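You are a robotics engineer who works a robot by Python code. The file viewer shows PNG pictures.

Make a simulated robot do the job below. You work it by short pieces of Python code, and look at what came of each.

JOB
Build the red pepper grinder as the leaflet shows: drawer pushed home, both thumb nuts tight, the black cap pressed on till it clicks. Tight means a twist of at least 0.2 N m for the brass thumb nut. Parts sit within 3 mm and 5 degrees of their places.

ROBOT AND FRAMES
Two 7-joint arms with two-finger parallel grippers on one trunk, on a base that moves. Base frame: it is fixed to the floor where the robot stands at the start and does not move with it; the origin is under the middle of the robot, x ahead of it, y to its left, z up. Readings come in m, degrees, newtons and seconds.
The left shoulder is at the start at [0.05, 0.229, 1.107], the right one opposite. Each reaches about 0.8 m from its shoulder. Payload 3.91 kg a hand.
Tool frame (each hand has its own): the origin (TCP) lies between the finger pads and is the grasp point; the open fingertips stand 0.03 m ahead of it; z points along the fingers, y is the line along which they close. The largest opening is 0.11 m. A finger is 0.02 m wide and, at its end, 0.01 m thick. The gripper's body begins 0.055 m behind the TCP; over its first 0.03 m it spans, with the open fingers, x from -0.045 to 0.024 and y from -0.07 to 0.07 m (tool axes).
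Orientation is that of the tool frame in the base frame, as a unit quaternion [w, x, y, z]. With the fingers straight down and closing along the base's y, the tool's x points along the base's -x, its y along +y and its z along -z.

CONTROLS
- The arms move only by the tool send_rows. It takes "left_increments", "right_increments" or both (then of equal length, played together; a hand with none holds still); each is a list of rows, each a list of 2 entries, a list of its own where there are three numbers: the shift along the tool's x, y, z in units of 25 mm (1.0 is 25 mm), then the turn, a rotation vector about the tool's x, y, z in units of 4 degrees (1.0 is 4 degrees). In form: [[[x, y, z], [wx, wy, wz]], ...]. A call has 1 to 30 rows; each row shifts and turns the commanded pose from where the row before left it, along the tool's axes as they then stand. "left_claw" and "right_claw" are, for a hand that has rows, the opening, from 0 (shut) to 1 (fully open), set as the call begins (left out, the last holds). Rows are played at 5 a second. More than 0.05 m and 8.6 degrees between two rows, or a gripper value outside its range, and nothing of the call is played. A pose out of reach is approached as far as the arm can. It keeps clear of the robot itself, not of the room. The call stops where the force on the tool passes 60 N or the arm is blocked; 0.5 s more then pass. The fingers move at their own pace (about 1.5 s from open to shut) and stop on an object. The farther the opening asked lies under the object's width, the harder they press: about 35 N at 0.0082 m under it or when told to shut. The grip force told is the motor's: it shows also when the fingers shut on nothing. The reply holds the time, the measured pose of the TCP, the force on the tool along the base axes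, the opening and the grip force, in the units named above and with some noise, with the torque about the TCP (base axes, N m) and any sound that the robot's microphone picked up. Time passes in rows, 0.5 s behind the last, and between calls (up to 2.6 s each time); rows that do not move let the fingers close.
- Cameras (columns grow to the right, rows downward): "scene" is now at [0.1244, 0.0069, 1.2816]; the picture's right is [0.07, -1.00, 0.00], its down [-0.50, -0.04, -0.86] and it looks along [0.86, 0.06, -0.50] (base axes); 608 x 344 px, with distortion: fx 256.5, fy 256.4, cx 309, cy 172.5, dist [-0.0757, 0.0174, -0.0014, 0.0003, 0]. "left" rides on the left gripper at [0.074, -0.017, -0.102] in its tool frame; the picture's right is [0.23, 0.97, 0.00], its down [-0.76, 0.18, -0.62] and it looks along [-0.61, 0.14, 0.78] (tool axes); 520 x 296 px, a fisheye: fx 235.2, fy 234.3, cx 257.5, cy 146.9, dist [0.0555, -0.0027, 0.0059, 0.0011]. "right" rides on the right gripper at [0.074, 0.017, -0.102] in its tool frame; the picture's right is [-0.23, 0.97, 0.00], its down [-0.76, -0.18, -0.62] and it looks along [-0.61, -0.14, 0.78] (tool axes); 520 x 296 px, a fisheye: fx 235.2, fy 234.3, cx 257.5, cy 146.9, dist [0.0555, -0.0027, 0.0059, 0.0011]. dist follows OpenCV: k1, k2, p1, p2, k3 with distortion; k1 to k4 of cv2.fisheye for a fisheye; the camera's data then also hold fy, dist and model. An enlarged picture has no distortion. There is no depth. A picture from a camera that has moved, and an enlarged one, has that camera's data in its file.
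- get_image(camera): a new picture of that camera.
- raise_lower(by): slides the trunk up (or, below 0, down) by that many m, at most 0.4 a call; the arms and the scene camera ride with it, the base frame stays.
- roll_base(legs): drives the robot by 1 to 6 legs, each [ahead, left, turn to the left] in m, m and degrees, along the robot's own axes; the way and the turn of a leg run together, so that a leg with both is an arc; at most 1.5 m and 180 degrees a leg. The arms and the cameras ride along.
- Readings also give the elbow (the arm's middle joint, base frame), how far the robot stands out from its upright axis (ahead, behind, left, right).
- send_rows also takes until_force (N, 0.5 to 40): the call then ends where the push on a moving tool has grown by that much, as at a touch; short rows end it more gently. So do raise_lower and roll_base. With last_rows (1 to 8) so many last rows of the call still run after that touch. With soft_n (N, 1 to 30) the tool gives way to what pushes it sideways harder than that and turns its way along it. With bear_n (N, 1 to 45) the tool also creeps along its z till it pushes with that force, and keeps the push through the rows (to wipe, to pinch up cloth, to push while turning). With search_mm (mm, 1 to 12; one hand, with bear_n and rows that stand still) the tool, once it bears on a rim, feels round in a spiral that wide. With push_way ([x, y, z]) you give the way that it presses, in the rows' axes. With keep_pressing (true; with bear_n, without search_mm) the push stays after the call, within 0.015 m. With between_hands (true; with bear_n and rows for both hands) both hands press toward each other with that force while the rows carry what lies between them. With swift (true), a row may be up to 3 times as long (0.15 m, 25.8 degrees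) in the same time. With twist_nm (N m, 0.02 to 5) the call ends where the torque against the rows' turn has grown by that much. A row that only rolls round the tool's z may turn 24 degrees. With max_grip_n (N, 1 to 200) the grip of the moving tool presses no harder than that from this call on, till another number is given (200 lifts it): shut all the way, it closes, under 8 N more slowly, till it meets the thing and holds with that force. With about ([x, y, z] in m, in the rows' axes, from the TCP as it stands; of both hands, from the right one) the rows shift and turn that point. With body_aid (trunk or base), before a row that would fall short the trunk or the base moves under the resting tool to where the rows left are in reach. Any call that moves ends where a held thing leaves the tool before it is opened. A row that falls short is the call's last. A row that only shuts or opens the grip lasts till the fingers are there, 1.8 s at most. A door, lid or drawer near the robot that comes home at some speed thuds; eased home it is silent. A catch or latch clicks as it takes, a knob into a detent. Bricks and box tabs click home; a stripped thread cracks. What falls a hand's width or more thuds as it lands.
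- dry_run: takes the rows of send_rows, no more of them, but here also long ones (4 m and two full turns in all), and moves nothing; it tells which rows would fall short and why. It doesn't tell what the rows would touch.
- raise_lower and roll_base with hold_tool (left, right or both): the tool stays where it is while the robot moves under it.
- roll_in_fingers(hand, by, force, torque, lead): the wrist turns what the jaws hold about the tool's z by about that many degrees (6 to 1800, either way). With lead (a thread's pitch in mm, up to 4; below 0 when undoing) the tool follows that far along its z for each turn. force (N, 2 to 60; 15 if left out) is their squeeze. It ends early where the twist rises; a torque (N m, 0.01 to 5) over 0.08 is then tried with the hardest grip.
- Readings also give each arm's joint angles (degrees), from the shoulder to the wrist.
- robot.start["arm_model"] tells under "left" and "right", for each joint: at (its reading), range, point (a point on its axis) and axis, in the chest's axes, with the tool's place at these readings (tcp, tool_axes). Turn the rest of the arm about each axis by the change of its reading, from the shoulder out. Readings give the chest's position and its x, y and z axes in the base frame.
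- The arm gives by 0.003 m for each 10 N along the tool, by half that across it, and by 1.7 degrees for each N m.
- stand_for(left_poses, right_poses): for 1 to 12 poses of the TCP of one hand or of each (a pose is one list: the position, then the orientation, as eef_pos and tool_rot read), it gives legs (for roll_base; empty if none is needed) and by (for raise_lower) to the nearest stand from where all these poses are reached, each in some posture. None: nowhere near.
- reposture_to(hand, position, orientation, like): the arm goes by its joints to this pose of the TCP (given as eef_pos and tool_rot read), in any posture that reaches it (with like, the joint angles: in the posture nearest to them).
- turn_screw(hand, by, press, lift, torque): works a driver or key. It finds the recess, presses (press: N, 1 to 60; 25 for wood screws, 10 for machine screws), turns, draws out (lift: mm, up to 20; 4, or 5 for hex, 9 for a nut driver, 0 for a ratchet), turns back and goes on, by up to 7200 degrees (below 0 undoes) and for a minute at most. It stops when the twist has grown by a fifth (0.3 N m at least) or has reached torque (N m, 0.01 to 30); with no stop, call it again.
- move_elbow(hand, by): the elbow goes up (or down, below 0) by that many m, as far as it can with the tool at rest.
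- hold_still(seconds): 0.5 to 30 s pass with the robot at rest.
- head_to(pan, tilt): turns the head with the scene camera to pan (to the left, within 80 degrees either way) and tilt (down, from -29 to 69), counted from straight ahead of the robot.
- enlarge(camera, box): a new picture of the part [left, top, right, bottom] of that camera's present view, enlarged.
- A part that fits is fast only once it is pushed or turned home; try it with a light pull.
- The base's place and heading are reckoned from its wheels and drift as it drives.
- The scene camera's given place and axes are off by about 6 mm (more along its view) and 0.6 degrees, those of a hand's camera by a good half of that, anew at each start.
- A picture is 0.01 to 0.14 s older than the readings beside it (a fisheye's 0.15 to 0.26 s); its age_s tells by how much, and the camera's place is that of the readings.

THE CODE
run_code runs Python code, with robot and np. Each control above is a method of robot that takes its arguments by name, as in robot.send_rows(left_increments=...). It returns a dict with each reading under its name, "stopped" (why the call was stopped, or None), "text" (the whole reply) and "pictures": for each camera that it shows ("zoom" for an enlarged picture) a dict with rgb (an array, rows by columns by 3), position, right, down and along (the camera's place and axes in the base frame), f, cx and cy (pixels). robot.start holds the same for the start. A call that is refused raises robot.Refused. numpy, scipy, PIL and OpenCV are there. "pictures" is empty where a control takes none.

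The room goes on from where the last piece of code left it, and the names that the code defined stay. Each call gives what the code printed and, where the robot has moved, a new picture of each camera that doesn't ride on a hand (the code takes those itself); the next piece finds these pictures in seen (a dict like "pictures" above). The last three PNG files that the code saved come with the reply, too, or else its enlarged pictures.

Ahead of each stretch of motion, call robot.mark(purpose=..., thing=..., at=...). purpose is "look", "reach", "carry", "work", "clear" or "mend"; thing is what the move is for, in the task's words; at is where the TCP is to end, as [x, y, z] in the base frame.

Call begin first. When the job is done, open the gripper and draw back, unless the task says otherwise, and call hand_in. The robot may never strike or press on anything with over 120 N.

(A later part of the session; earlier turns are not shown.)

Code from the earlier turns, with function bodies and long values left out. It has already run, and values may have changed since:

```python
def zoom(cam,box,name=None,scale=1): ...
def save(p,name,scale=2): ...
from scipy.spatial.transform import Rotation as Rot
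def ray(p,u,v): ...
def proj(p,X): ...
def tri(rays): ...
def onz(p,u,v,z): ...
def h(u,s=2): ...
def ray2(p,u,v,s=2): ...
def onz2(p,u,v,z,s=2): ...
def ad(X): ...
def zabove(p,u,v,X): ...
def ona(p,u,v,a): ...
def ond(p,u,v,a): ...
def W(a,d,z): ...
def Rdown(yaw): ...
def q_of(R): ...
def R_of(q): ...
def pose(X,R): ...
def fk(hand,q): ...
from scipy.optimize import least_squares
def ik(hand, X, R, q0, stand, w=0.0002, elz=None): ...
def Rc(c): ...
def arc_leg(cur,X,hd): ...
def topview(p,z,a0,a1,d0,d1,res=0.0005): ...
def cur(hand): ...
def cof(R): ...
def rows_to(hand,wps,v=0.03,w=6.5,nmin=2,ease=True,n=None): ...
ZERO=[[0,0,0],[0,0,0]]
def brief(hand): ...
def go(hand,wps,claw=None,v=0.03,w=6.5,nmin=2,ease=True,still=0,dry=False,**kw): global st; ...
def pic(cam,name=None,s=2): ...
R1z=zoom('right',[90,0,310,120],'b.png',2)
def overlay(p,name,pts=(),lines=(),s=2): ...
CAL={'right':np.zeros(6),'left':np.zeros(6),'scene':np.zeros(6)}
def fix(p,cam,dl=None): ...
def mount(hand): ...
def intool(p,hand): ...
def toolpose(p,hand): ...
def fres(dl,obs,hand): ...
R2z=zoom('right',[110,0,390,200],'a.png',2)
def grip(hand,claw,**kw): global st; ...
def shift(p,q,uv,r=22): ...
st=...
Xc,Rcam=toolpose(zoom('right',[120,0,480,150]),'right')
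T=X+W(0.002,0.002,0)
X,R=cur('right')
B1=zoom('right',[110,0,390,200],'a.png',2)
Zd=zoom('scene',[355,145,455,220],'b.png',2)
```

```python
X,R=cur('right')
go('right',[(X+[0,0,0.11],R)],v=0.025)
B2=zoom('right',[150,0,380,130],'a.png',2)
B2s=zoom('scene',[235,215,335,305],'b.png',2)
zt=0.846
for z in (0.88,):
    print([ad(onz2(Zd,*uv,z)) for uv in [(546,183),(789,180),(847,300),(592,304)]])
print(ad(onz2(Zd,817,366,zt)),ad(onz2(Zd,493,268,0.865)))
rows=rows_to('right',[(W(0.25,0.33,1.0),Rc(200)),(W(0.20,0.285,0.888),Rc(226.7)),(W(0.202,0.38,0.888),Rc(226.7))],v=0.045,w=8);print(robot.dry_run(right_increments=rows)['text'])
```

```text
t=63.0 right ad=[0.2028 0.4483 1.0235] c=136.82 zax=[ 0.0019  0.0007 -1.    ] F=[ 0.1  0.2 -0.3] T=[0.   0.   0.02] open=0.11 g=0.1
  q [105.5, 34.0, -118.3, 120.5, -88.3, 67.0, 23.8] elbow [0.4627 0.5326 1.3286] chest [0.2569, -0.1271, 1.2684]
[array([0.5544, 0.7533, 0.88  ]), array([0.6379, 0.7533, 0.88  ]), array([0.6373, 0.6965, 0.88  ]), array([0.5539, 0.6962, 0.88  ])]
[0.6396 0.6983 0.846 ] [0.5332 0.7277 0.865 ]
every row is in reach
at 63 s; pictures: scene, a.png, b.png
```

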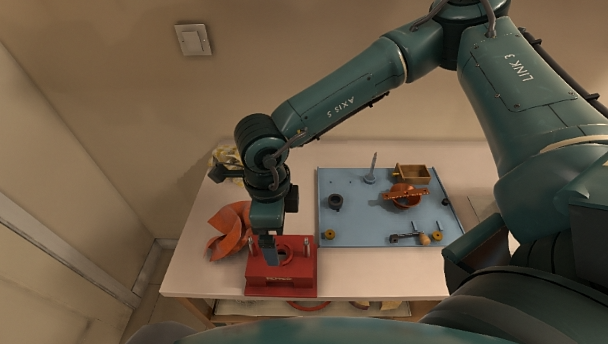

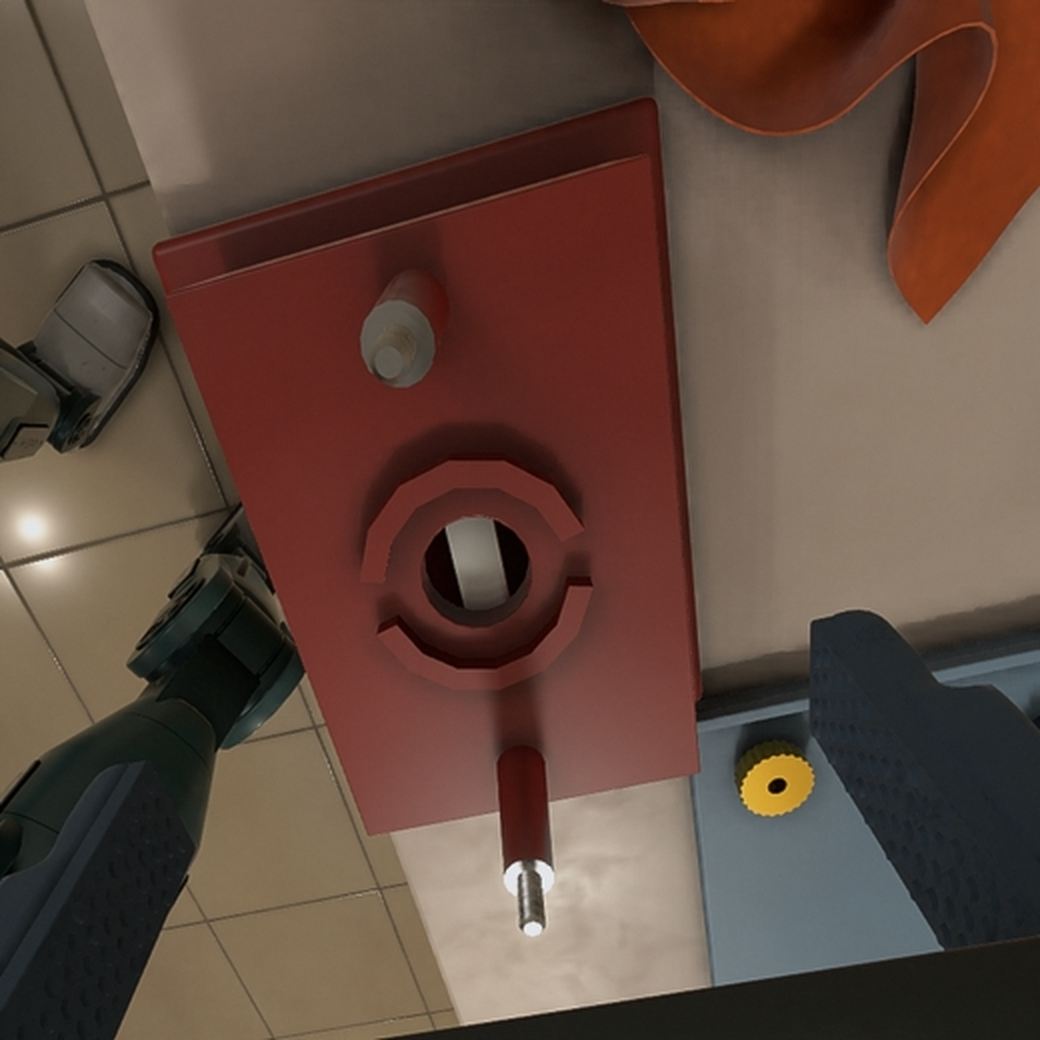

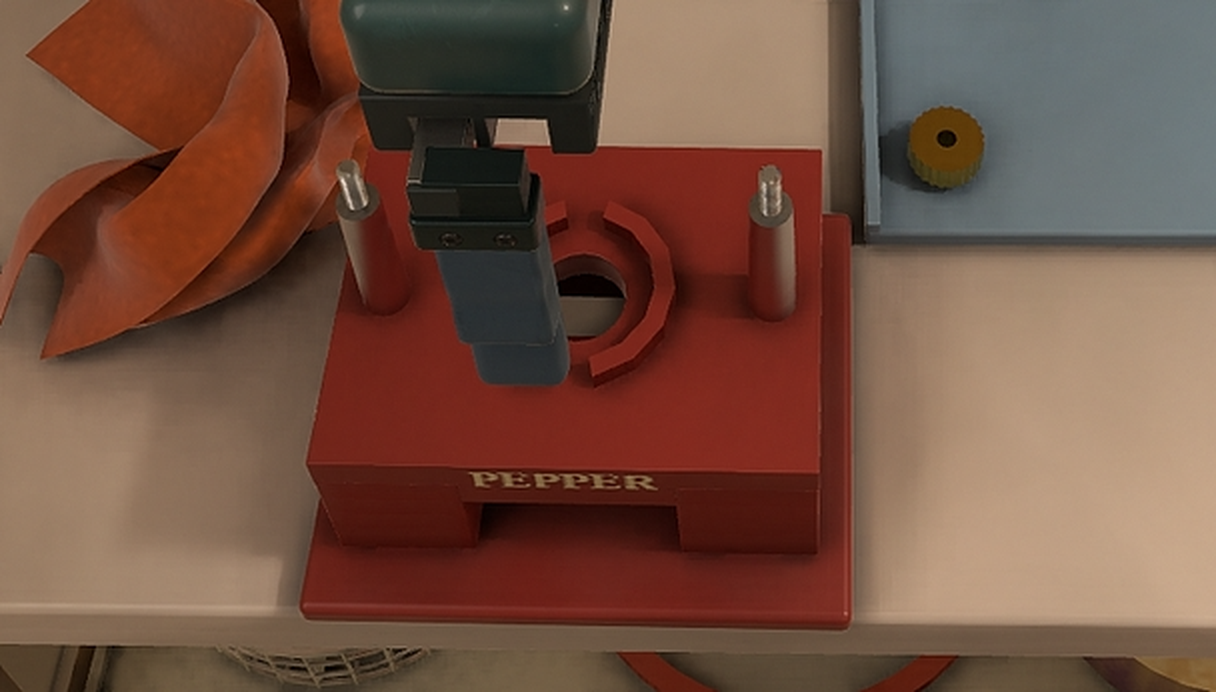

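```python
def bodypts(g):
    L,ps,hs,hp,ow,ot,ob=g
    return dict(FL=(-L,-.05,0),BL=(-L,.05,0),BR=(L,.05,0),FR=(L,-.05,0),SL=(-ps,0,hs),SR=(ps,0,hs),PL=(-ps,0,hp),PR=(ps,0,hp),
      OTL=(-ow,-.05,ot),OTR=(ow,-.05,ot),OBL=(-ow,-.05,ob),OBR=(ow,-.05,ob),FRb=(L,-.05,ob),FLb=(-L,-.05,ob))
V=[(R1z,'right',dict(FL=(534,305),BL=(984,169),BR=(1032,772),FR=(717,835),SL=(739,348),SR=(875,907),PL=(748,336))),
(R2z,'right',dict(FL=(222,293),BL=(734,144),BR=(766,733),FR=(448,786),SL=(436,402),PL=(455,367))),
(B1,'right',dict(FL=(120,326),BL=(822,127),SL=(382,564),PL=(420,466))),
(B2,'right',dict(FL=(166,295),BL=(650,154),BR=(699,772),FR=(369,836),SL=(388,361),SR=(533,928),PL=(398,343))),
(B2s,'scene',dict(FL=(306,463),BR=(822,150),FR=(820,472),SL=(347,165),SR=(770,171),PL=(358,202),PR=(771,208),OTL=(464,502),OTR=(677,506),OBL=(476,547),OBR=(680,551),FRb=(817,553),FLb=(340,544)))]
def pnp_res(x,p,obs,P_):
    R_=Rot.from_rotvec(x[3:6])*Rot.from_euler('z',-43.3,degrees=True)
    X=R_.apply([P_[k] for k in obs])+x[:3]
    return ((proj(p,X)+0.5)*2-0.5-np.array(list(obs.values()))).ravel()
def allres(x):
    P_=bodypts(x[:7]);return np.concatenate([pnp_res(x[7+6*i:13+6*i],fix(p,c),o,P_) for i,(p,c,o) in enumerate(V)])
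x0=np.r_[[.07,.056,.07,.052,.029,-.02,-.057],np.concatenate([np.r_[W(*w),0,0,0] for w in [(0.926,.79,.906)]*2+[(.205,.45,.906)]*3])]
s=least_squares(allres,x0,x_scale=0.001);G=s.x[:7];print(G,np.abs(s.fun).max(),s.fun.std())
for i in range(len(V)):
    x=s.x[7+6*i:13+6*i];print(ad(x[:3]),np.degrees(ad(x[3:])))
```

```text
[ 0.0703  0.0565  0.071   0.0522  0.0301 -0.0245 -0.0567] 3.015303922843941 0.8101413369598057
[0.9264 0.7897 0.9042] [0.7367 0.1493 0.1367]
[0.9273 0.7882 0.903 ] [0.1604 0.202  0.1471]
[0.2048 0.4492 0.9051] [0.0835 0.2016 0.216 ]
[0.204  0.4487 0.9058] [ 0.1056  0.2037 -0.011 ]
[0.2074 0.4505 0.9028] [-0.3648 -0.0591 -0.1532]
at 63 s; pictures: none, as the robot has not moved
```

```python
BC=W(0.2045,0.449,0.9055);BY=-43.2
def Rt(c,t): return Rc(c)*Rot.from_euler('y',t,degrees=True)
def tcp_for(P,R,off): return np.array(P)-R.apply(off)
Rk=Rt(138.6,10);K=W(0.533,0.726,0.864)
robot.mark(purpose='reach',thing='drawer',at=tcp_for(K,Rk,[0,0,0.022]).tolist())
go('right',[(W(0.40,0.60,1.04),Rt(137.5,5)),(tcp_for(K+[0,0,0.13],Rk,[0,0,0.022]),Rk),(tcp_for(K+[0,0,0.065],Rk,[0,0,0.022]),Rk)],claw=0.4)
D1=zoom('right',[160,0,360,150],'a.png',2)
D1s=zoom('scene',[355,135,455,220],'b.png',2)
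B3s=zoom('scene',[235,215,335,305],'c.png',2)
```

```text
t=67.2 right ad=[0.5348 0.7259 0.9491] c=138.59 zax=[-0.1787 -0.0058 -0.9839] F=[-0.4  0.   0.2] T=[ 0.03 -0.    0.01] open=0.0441 g=0.0
  q [92.6, 72.0, -121.4, 67.8, -66.3, 60.7, -73.5] elbow [0.6534 0.4674 1.2647] chest [0.258, -0.1268, 1.2705]
at 67 s; pictures: scene, a.png, b.png, c.png
```

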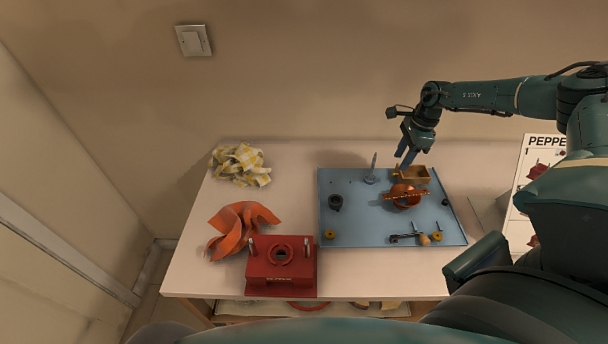

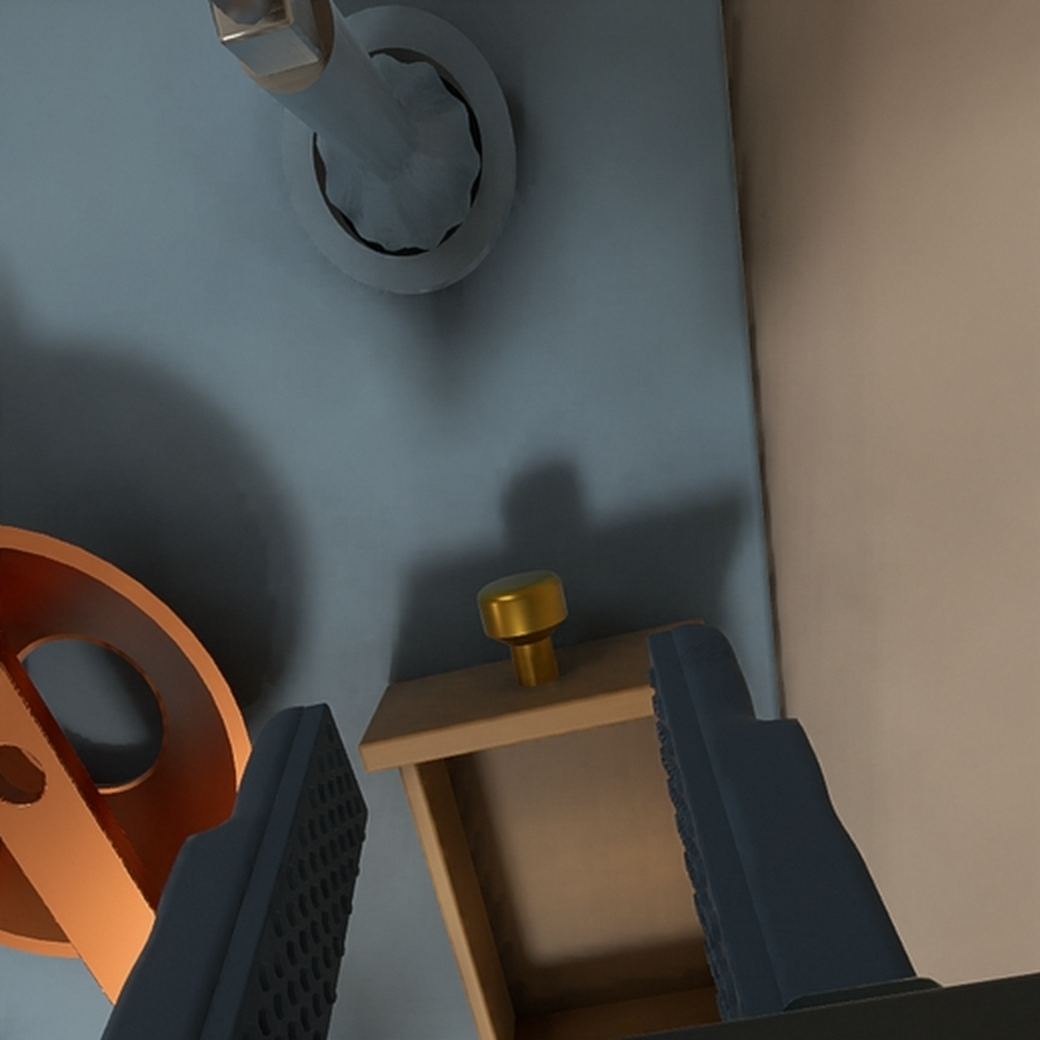

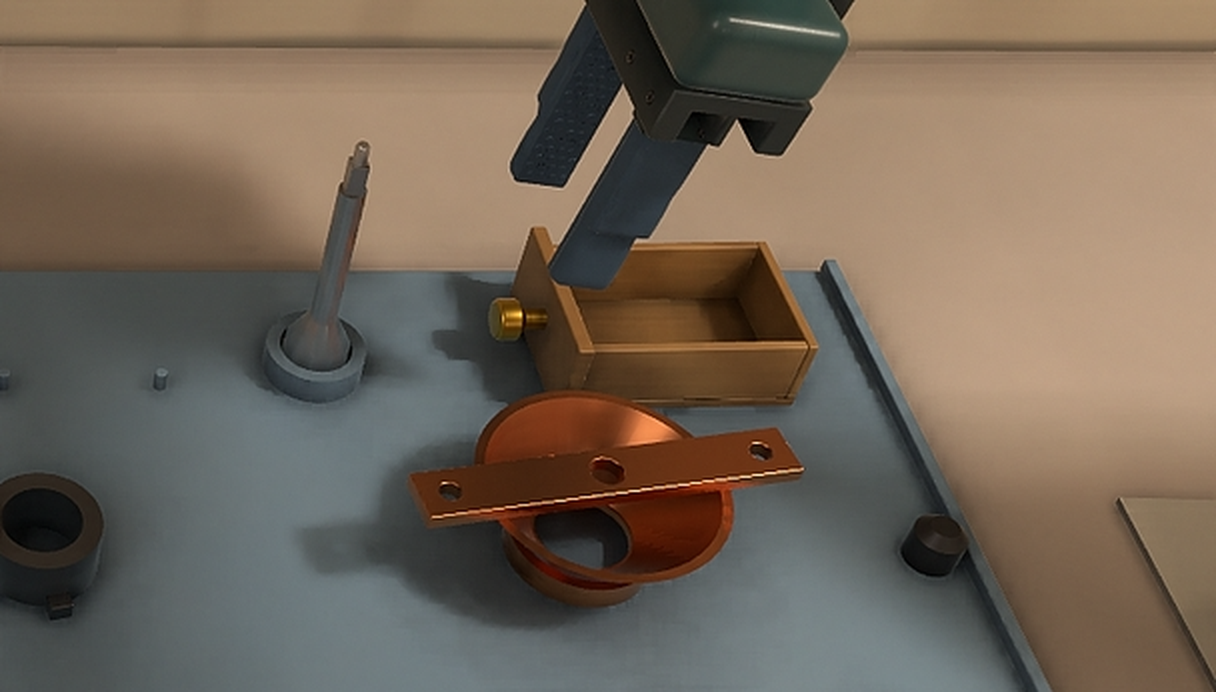

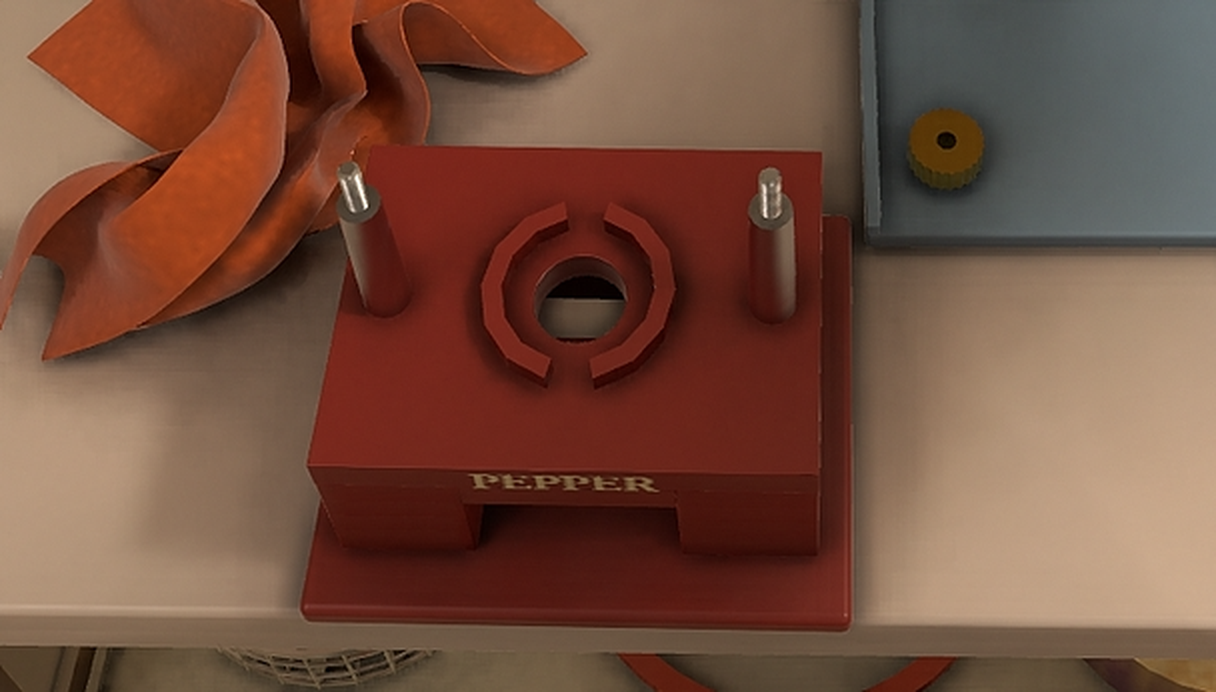

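```python
Xc,Rcam=toolpose(D1,'right');print(ad(Xc),cof(Rcam))
RB=Rot.from_euler('z',BY,degrees=True);P_=bodypts(G)
def Bp(x,y,z): return BC+RB.apply([x,y,z])
SOBS=[(B2s,uv,Bp(*P_[k])) for k,uv in V[4][2].items() if k[0]!='O']
SOBS+=[(D1s,(510,179),Xc+Rcam.apply([.01,.022,.03]))]*2+[(D1s,(564,187),Xc+Rcam.apply([-.01,.022,.03]))]*2
SRAY=[(D1s,(581,349),ray2(fix(D1,'right'),359,746)),(D1s,(507,319),ray2(fix(D1,'right'),523,608)),(B2s,(947,138),ray2(fix(B2,'right'),777,786))]
def sres(dl):
    r=[]
    for p,uv,X in SOBS:
        o,d=ray2(fix(p,'scene',dl),*uv);r+=list(np.cross(X-o,d)/0.0005)
    for p,uv,(o2,d2) in SRAY:
        o,d=ray2(fix(p,'scene',dl),*uv);n_=np.cross(d,d2);r.append((o-o2)@n_/np.linalg.norm(n_)/0.0005)
    return np.r_[r,dl[:3]/0.005,dl[3:]/0.008]
s=least_squares(sres,np.zeros(6),x_scale=.001);print(s.x,s.fun[-15:].round(1));CAL['scene']=s.x
A=fix(D1,'right');S=fix(D1s,'scene')
for n,u1,u2 in [('knob',(523,608),(507,319)),('plate top front',(359,746),(581,349)),('plate top back',(367,772),(594,349)),('holder',(398,150),(316,346))]:
    X_,e=tri([ray2(A,*u1),ray2(S,*u2)]);print(n,ad(X_),e)
print('shaft top',ad(zabove(S,363,141,X_)),ad(zabove(S,352,190,X_)))
X_,e=tri([ray2(fix(B2s,'scene'),947,138),ray2(fix(B2,'right'),777,786)]);print('nut1 top',ad(X_),e)
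print([ad(onz2(fix(Zd,'scene'),*uv,0.881)) for uv in [(546,183),(789,180),(847,300),(592,304)]])
print([ad(onz2(A,*uv,0.881)) for uv in [(398,768),(476,1038)]],[ad(onz2(A,*uv,0.885)) for uv in [(367,772),(650,716)]])
```

```text
[0.5357 0.7258 0.95  ] 138.50090898220023
[ 0.003   0.0022 -0.0022  0.0052 -0.0122 -0.0029] [-0.6  0.5 -0.5 -0.6  0.5 -0.5 -2.5 -1.1 -1.5  0.6  0.4 -0.4  0.6 -1.5 -0.4]
knob [0.5259 0.7287 0.8677] [0.27, 0.27]
plate top front [0.5405 0.6955 0.8853] [0.63, 0.63]
plate top back [0.5455 0.6955 0.8852] [0.43, 0.43]
holder [0.4528 0.7236 0.8596] [0.76, 0.76]
shaft top [0.4533 0.7234 0.962 ] [0.4534 0.7233 0.9393]
nut1 top [0.3189 0.5285 0.86  ] [0.38, 0.38]
[array([0.5478, 0.7561, 0.881 ]), array([0.631 , 0.7564, 0.881 ]), array([0.6307, 0.6994, 0.881 ]), array([0.5478, 0.6987, 0.881 ])]
[array([0.5469, 0.7004, 0.881 ]), array([0.6106, 0.7003, 0.881 ])] [array([0.5451, 0.6955, 0.885 ]), array([0.5452, 0.7481, 0.885 ])]
at 67 s; pictures: none, as the robot has not moved
```

```python
K=W(0.524,0.7285,0.8655)
go('right',[(tcp_for(K,Rk,[0,0,0.022]),Rk)],v=0.014)
D2=zoom('right',[160,0,360,150],'a.png',1.5)
if not st['stopped'] and np.linalg.norm(st['right_contact_force'])<3:
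    grip('right',0)
    D3=zoom('right',[160,0,360,150],'b.png',2)
    D3s=zoom('scene',[355,135,455,220],'c.png',1.5)
```

```text
t=69.1 right ad=[0.5279 0.7291 0.8895] c=138.65 zax=[-0.1705  0.0058 -0.9853] F=[ 0.6 -0.8  4.4] T=[ 0.13 -0.07 -0.01] open=0.0442 g=0.0
  q [81.7, 65.9, -120.2, 60.9, -61.2, 52.6, -77.3] elbow [0.6273 0.4868 1.2372] chest [0.2575, -0.1272, 1.2706]
at 69 s; pictures: scene, a.png
```

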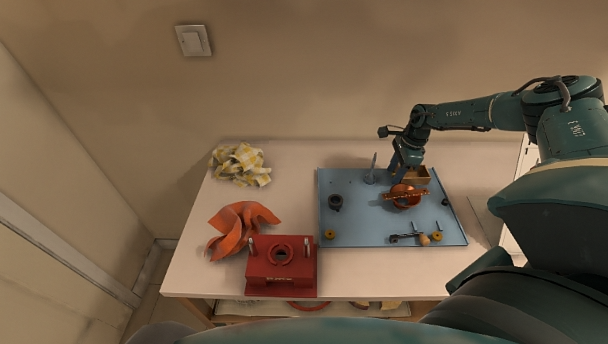

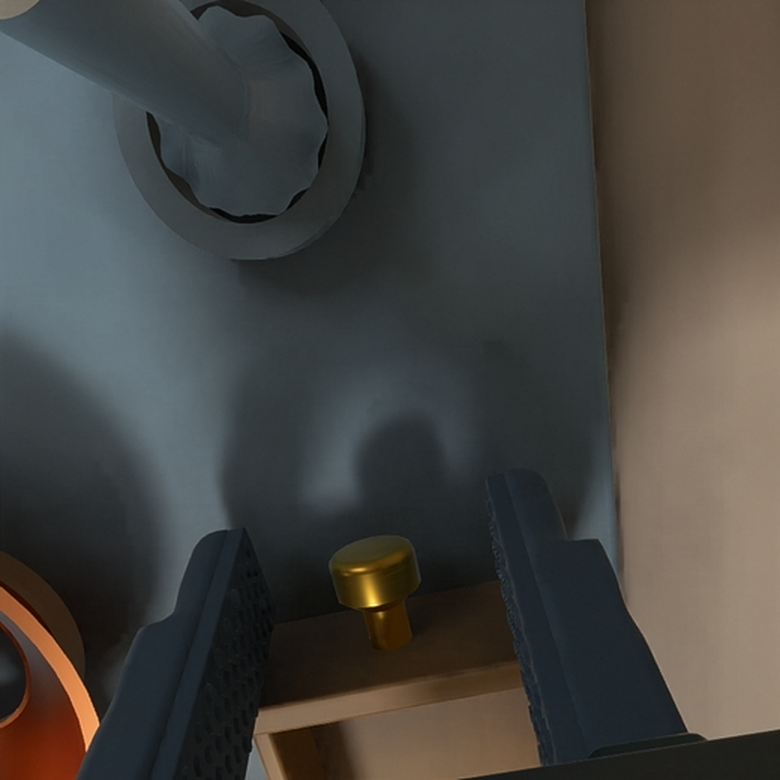

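```python
D2s=zoom('scene',[375,150,435,195],'a.png',2)
D2b=zoom('right',[200,80,370,190],'b.png',2)
A=fix(D2,'right');Xc,Rcam=toolpose(D2,'right');print(ad(Xc))
print(ad(onz2(A,375,572,0.867,1.5)),[ad(onz2(A,*uv,0.885,1.5)) for uv in [(260,708),(515,659),(257,735),(522,686)]])
X_,e=tri([ray2(A,375,572,1.5),ray2(fix(D1,'right'),523,608)]);print(ad(X_),e)
Lh=pic('left','c.png')
```

```text
[0.5272 0.7301 0.8887]
[0.5243 0.7303 0.867 ] [array([0.5381, 0.707 , 0.885 ]), array([0.5375, 0.7519, 0.885 ]), array([0.5434, 0.7048, 0.885 ]), array([0.543 , 0.7524, 0.885 ])]
[0.5284 0.7284 0.8557] [0.53, 0.53]
at 69 s; pictures: a.png, b.png, c.png
```

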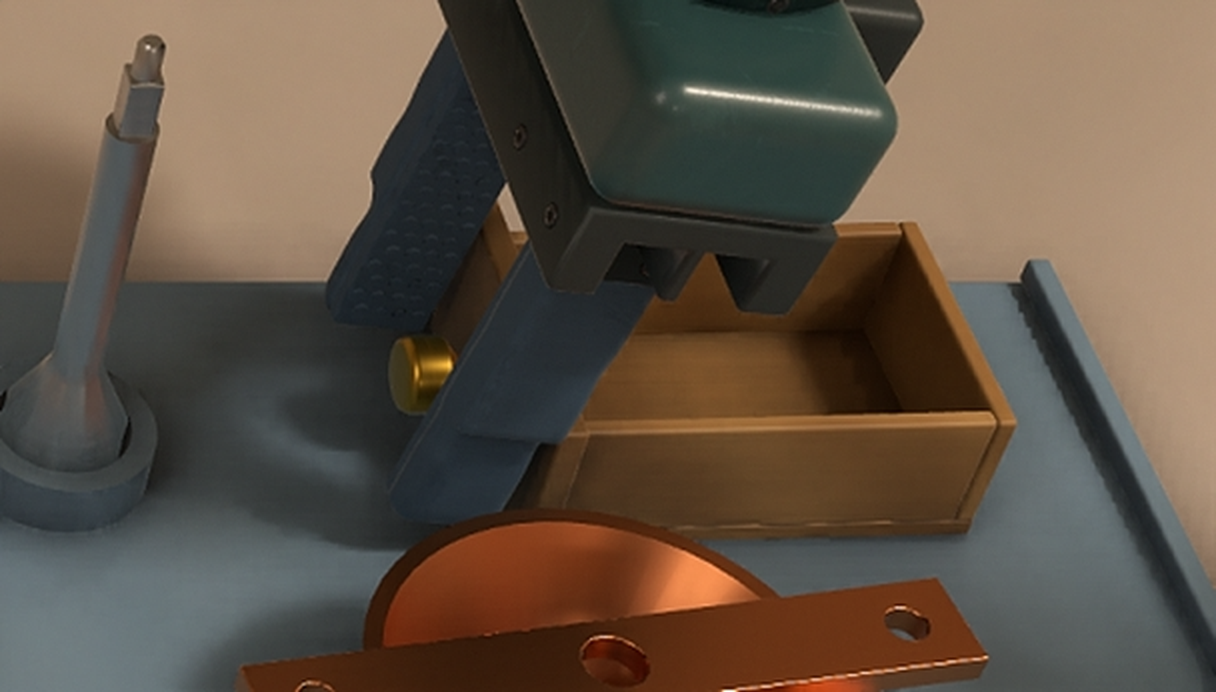

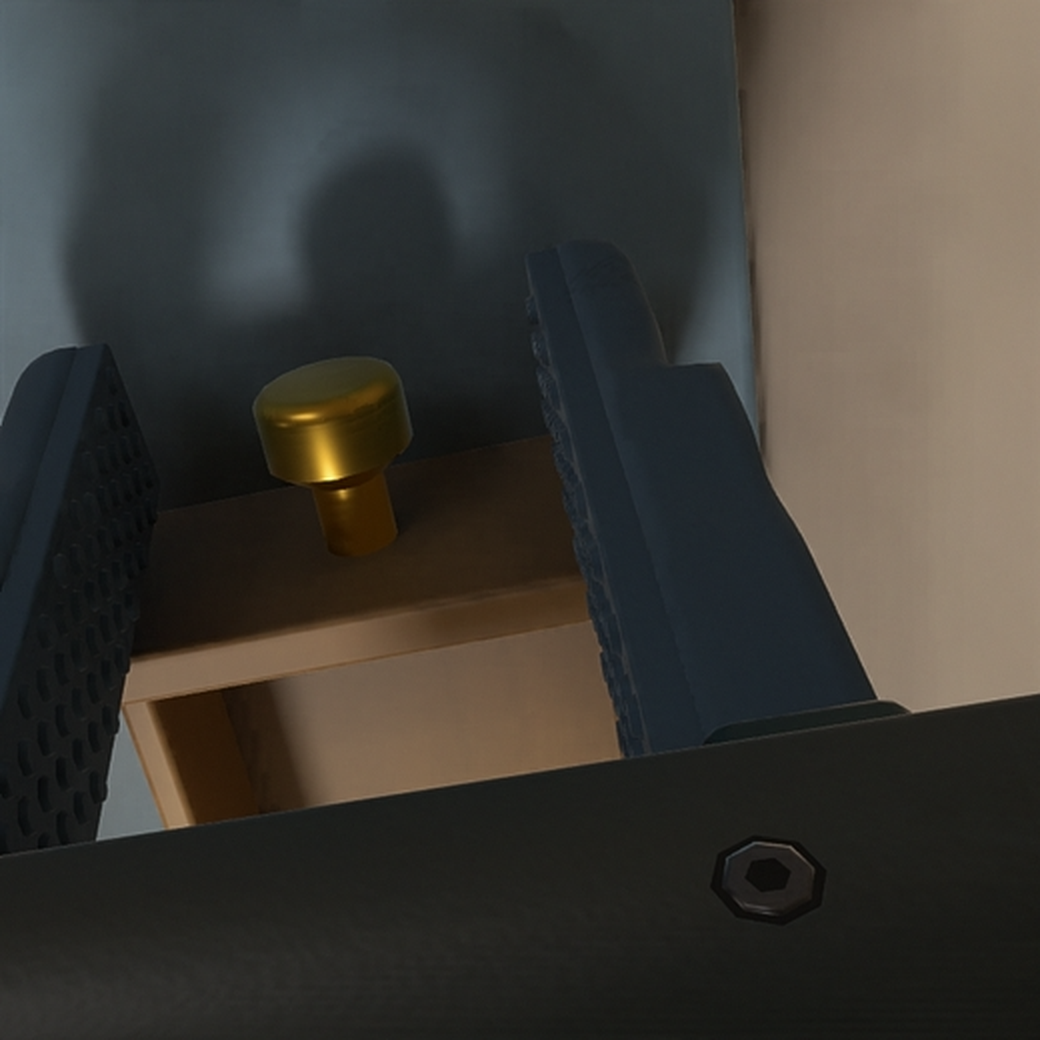

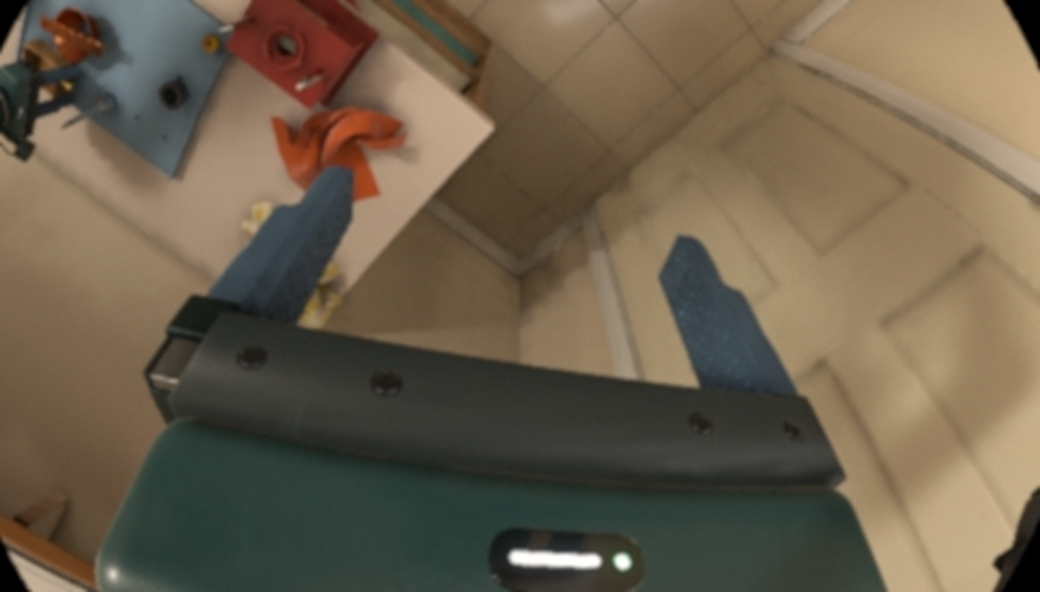

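```python
print([ad(onz2(fix(D2s,'scene'),*uv,0.881)) for uv in [(916,222),(1016,424),(588,433)]])
def rel(hand,dX,rot=None,n=2,claw=None,still=0,quiet=False,**kw):
    global st
    X,R=cur(hand);rv=np.zeros(3) if rot is None else R.inv().apply(rot)
    rows=[];Rp=R
    for i in range(n):
        rows.append([(Rp.inv().apply(dX)/n/0.025).tolist(),(rv/n/4).tolist()]);Rp=Rp*Rot.from_rotvec(np.radians(rv/n))
    k={hand+'_increments':rows+[ZERO]*still};k.update(kw)
    if claw is not None: k[hand+'_claw']=float(claw)
    st=robot.send_rows(**k)
    if not quiet: brief(hand)
rel('right',W(-0.0028,0,0),still=2)
if np.linalg.norm(st['right_contact_force'])<2:
    grip('right',0)
D3=zoom('right',[200,80,370,190],'a.png',2)
D3s=zoom('scene',[375,150,435,195],'b.png',2)
```

```text
[array([0.6305, 0.7574, 0.881 ]), array([0.6307, 0.7   , 0.881 ]), array([0.5474, 0.6987, 0.881 ])]
t=70.0 right ad=[0.5251 0.729  0.8869] c=138.82 zax=[-0.17    0.01   -0.9854] F=[-0.3 -1.   4. ] T=[ 0.1  -0.08  0.02] open=0.0443 g=0.1
  q [81.8, 65.8, -120.3, 61.4, -61.6, 52.3, -76.6] elbow [0.6278 0.4866 1.2386] chest [0.2576, -0.1271, 1.2705]
at 70 s; pictures: scene, a.png, b.png
```

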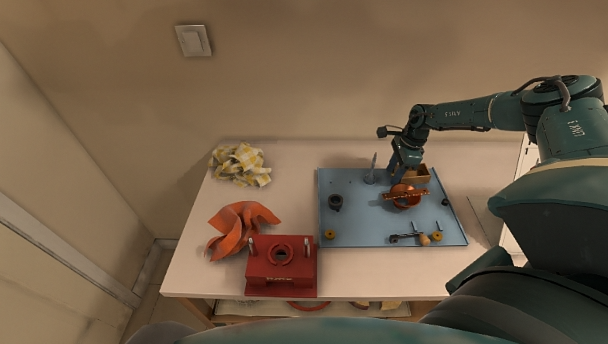

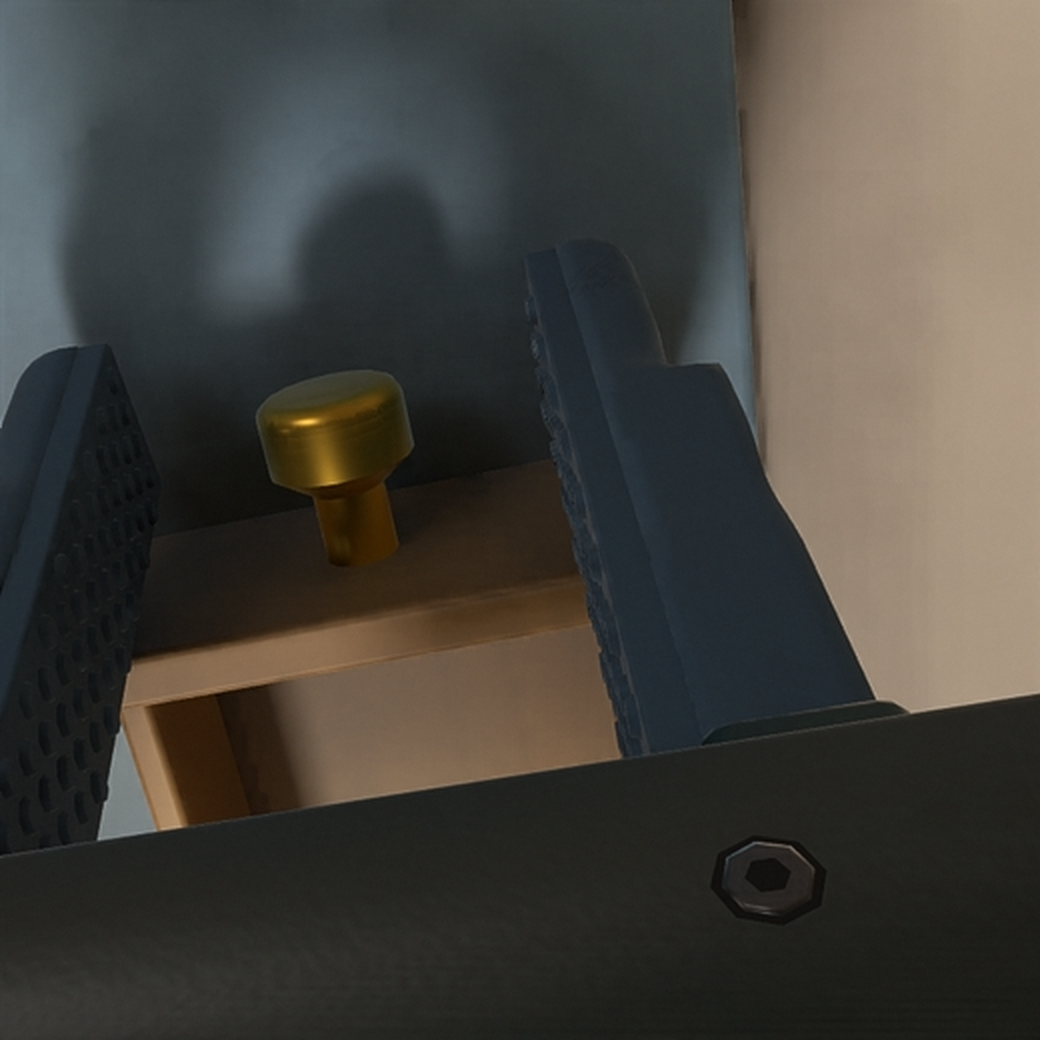

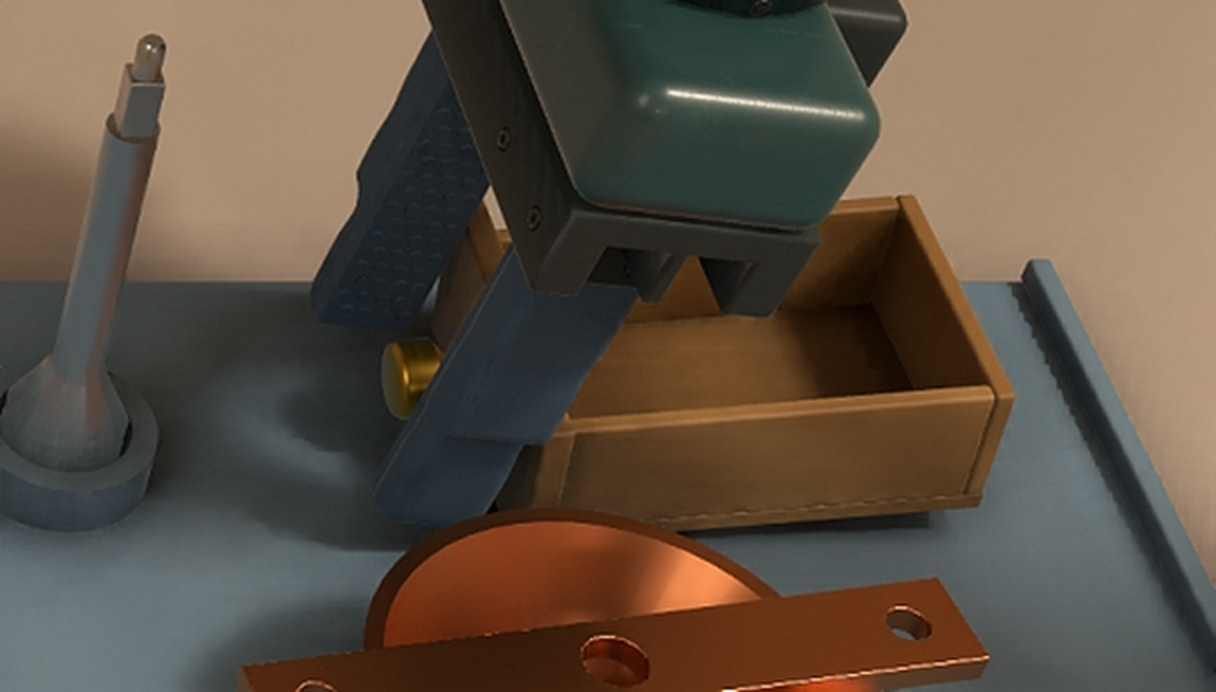

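```python
robot.mark(purpose='mend',thing='drawer',at=(cur('right')[0]+[0,0,0.004]).tolist())
rel('right',W(-0.0007,0,0.004),still=2)
D3=zoom('right',[200,80,370,190],'a.png',2)
D3s=zoom('scene',[375,150,435,195],'b.png',2)
```

```text
t=70.9 right ad=[0.5246 0.7297 0.8896] c=138.75 zax=[-0.1699  0.0038 -0.9855] F=[ 0.7 -0.2  0.5] T=[ 0.01 -0.   -0.01] open=0.0441 g=0.1
  q [82.2, 65.9, -120.2, 61.4, -61.7, 53.0, -76.6] elbow [0.6278 0.4881 1.2417] chest [0.258, -0.1268, 1.2704]
at 71 s; pictures: scene, a.png, b.png
```

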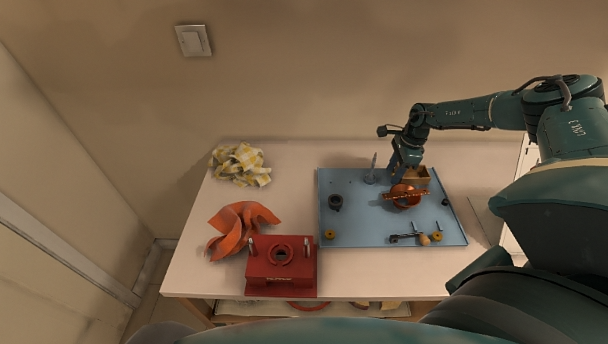

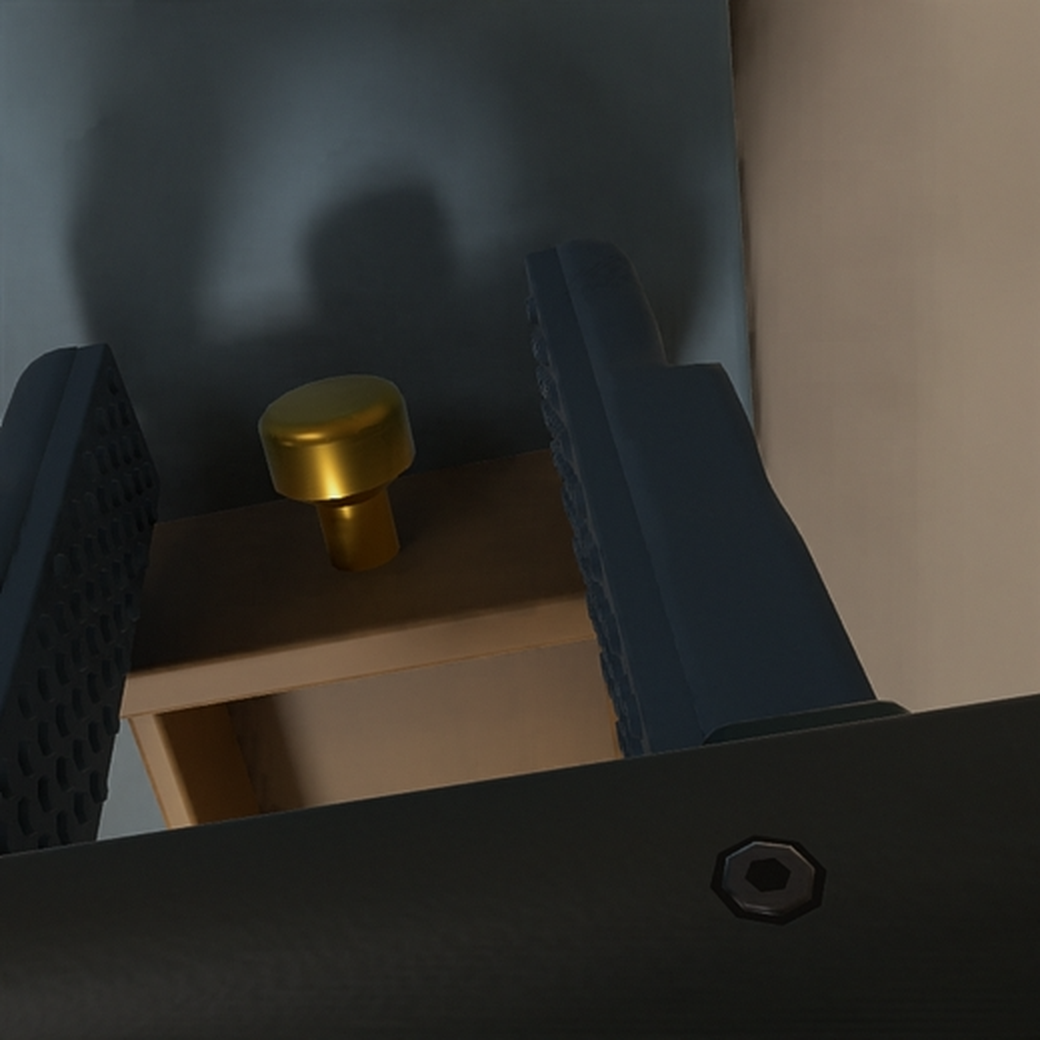

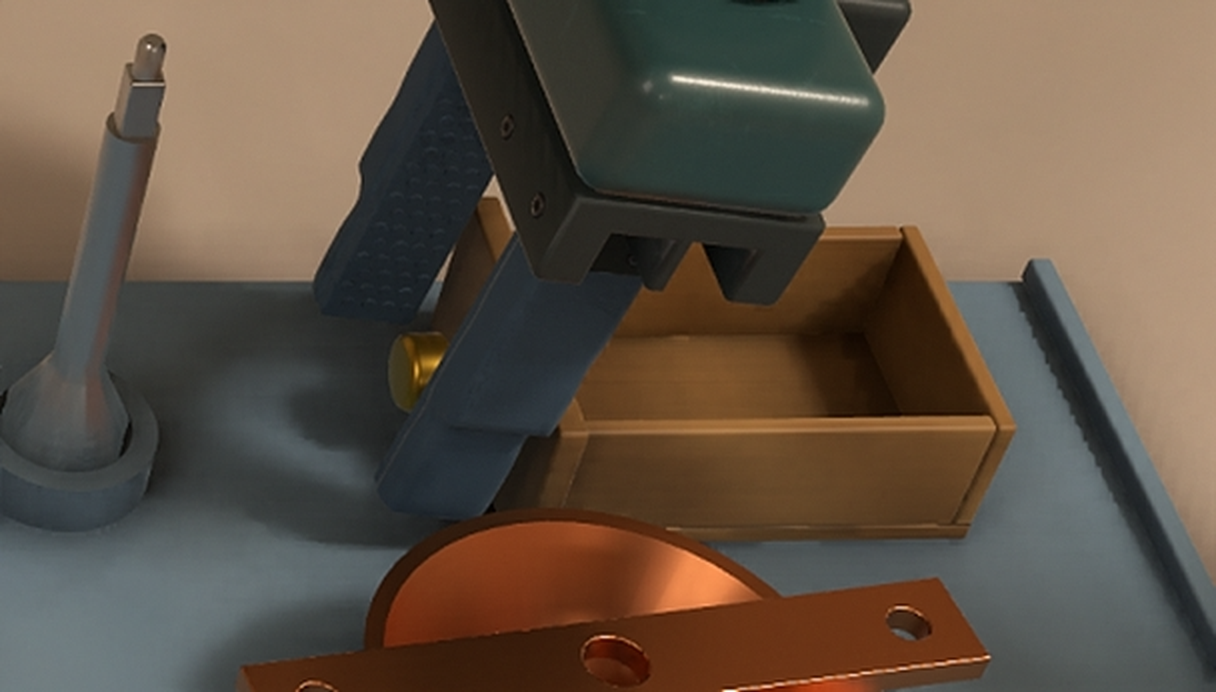

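```python
X_,e=tri([ray2(fix(D3,'right'),337,438),ray2(fix(D3s,'scene'),421,371)]);Xc,Rcam=toolpose(D3,'right');kt=Rcam.inv().apply(X_-Xc);print(ad(X_),e,kt)
if kt[2]<0.026:
    robot.mark(purpose='reach',thing='drawer',at=cur('right')[0].tolist())
    grip('right',0)
    D4=zoom('right',[200,80,370,190]);D4s=zoom('scene',[375,150,435,195],'c.png',2);stD=st
    robot.mark(purpose='carry',thing='drawer',at=W(0.2,0.29,0.89).tolist())
    X,R=cur('right')
    go('right',[(X+W(0.005,0,0.07),R)],v=0.015)
    D5=zoom('right',[200,80,370,190],'a.png',2);D5s=zoom('scene',[375,130,455,195],'b.png',2)
    print(shift(D4,D5,(130,700)))
```

```text
[0.525  0.7289 0.8679] [0.04, 0.04] [-0.0031 -0.0002  0.0221]
t=71.9 right ad=[0.5247 0.7296 0.8897] c=138.75 zax=[-0.1699  0.0038 -0.9855] F=[ 0.8  0.9 -0.4] T=[-0.01 -0.02  0.02] open=0.0138 g=34.6
  q [82.2, 65.9, -120.2, 61.4, -61.7, 53.0, -76.6] elbow [0.6278 0.4881 1.2417] chest [0.258, -0.1268, 1.2705]
t=73.7 right ad=[0.5297 0.7304 0.9607] c=138.75 zax=[-0.1699  0.0038 -0.9855] F=[ 0.4  0.5 -0.6] T=[ 0.01  0.02 -0.01] open=0.0138 g=35.1
  q [95.9, 71.9, -123.0, 69.2, -67.5, 61.6, -71.6] elbow [0.6535 0.4683 1.2705] chest [0.2577, -0.1275, 1.2695]
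(array([-0.5,  7. ]), 0.96)
at 74 s; pictures: scene, c.png, a.png, b.png
```

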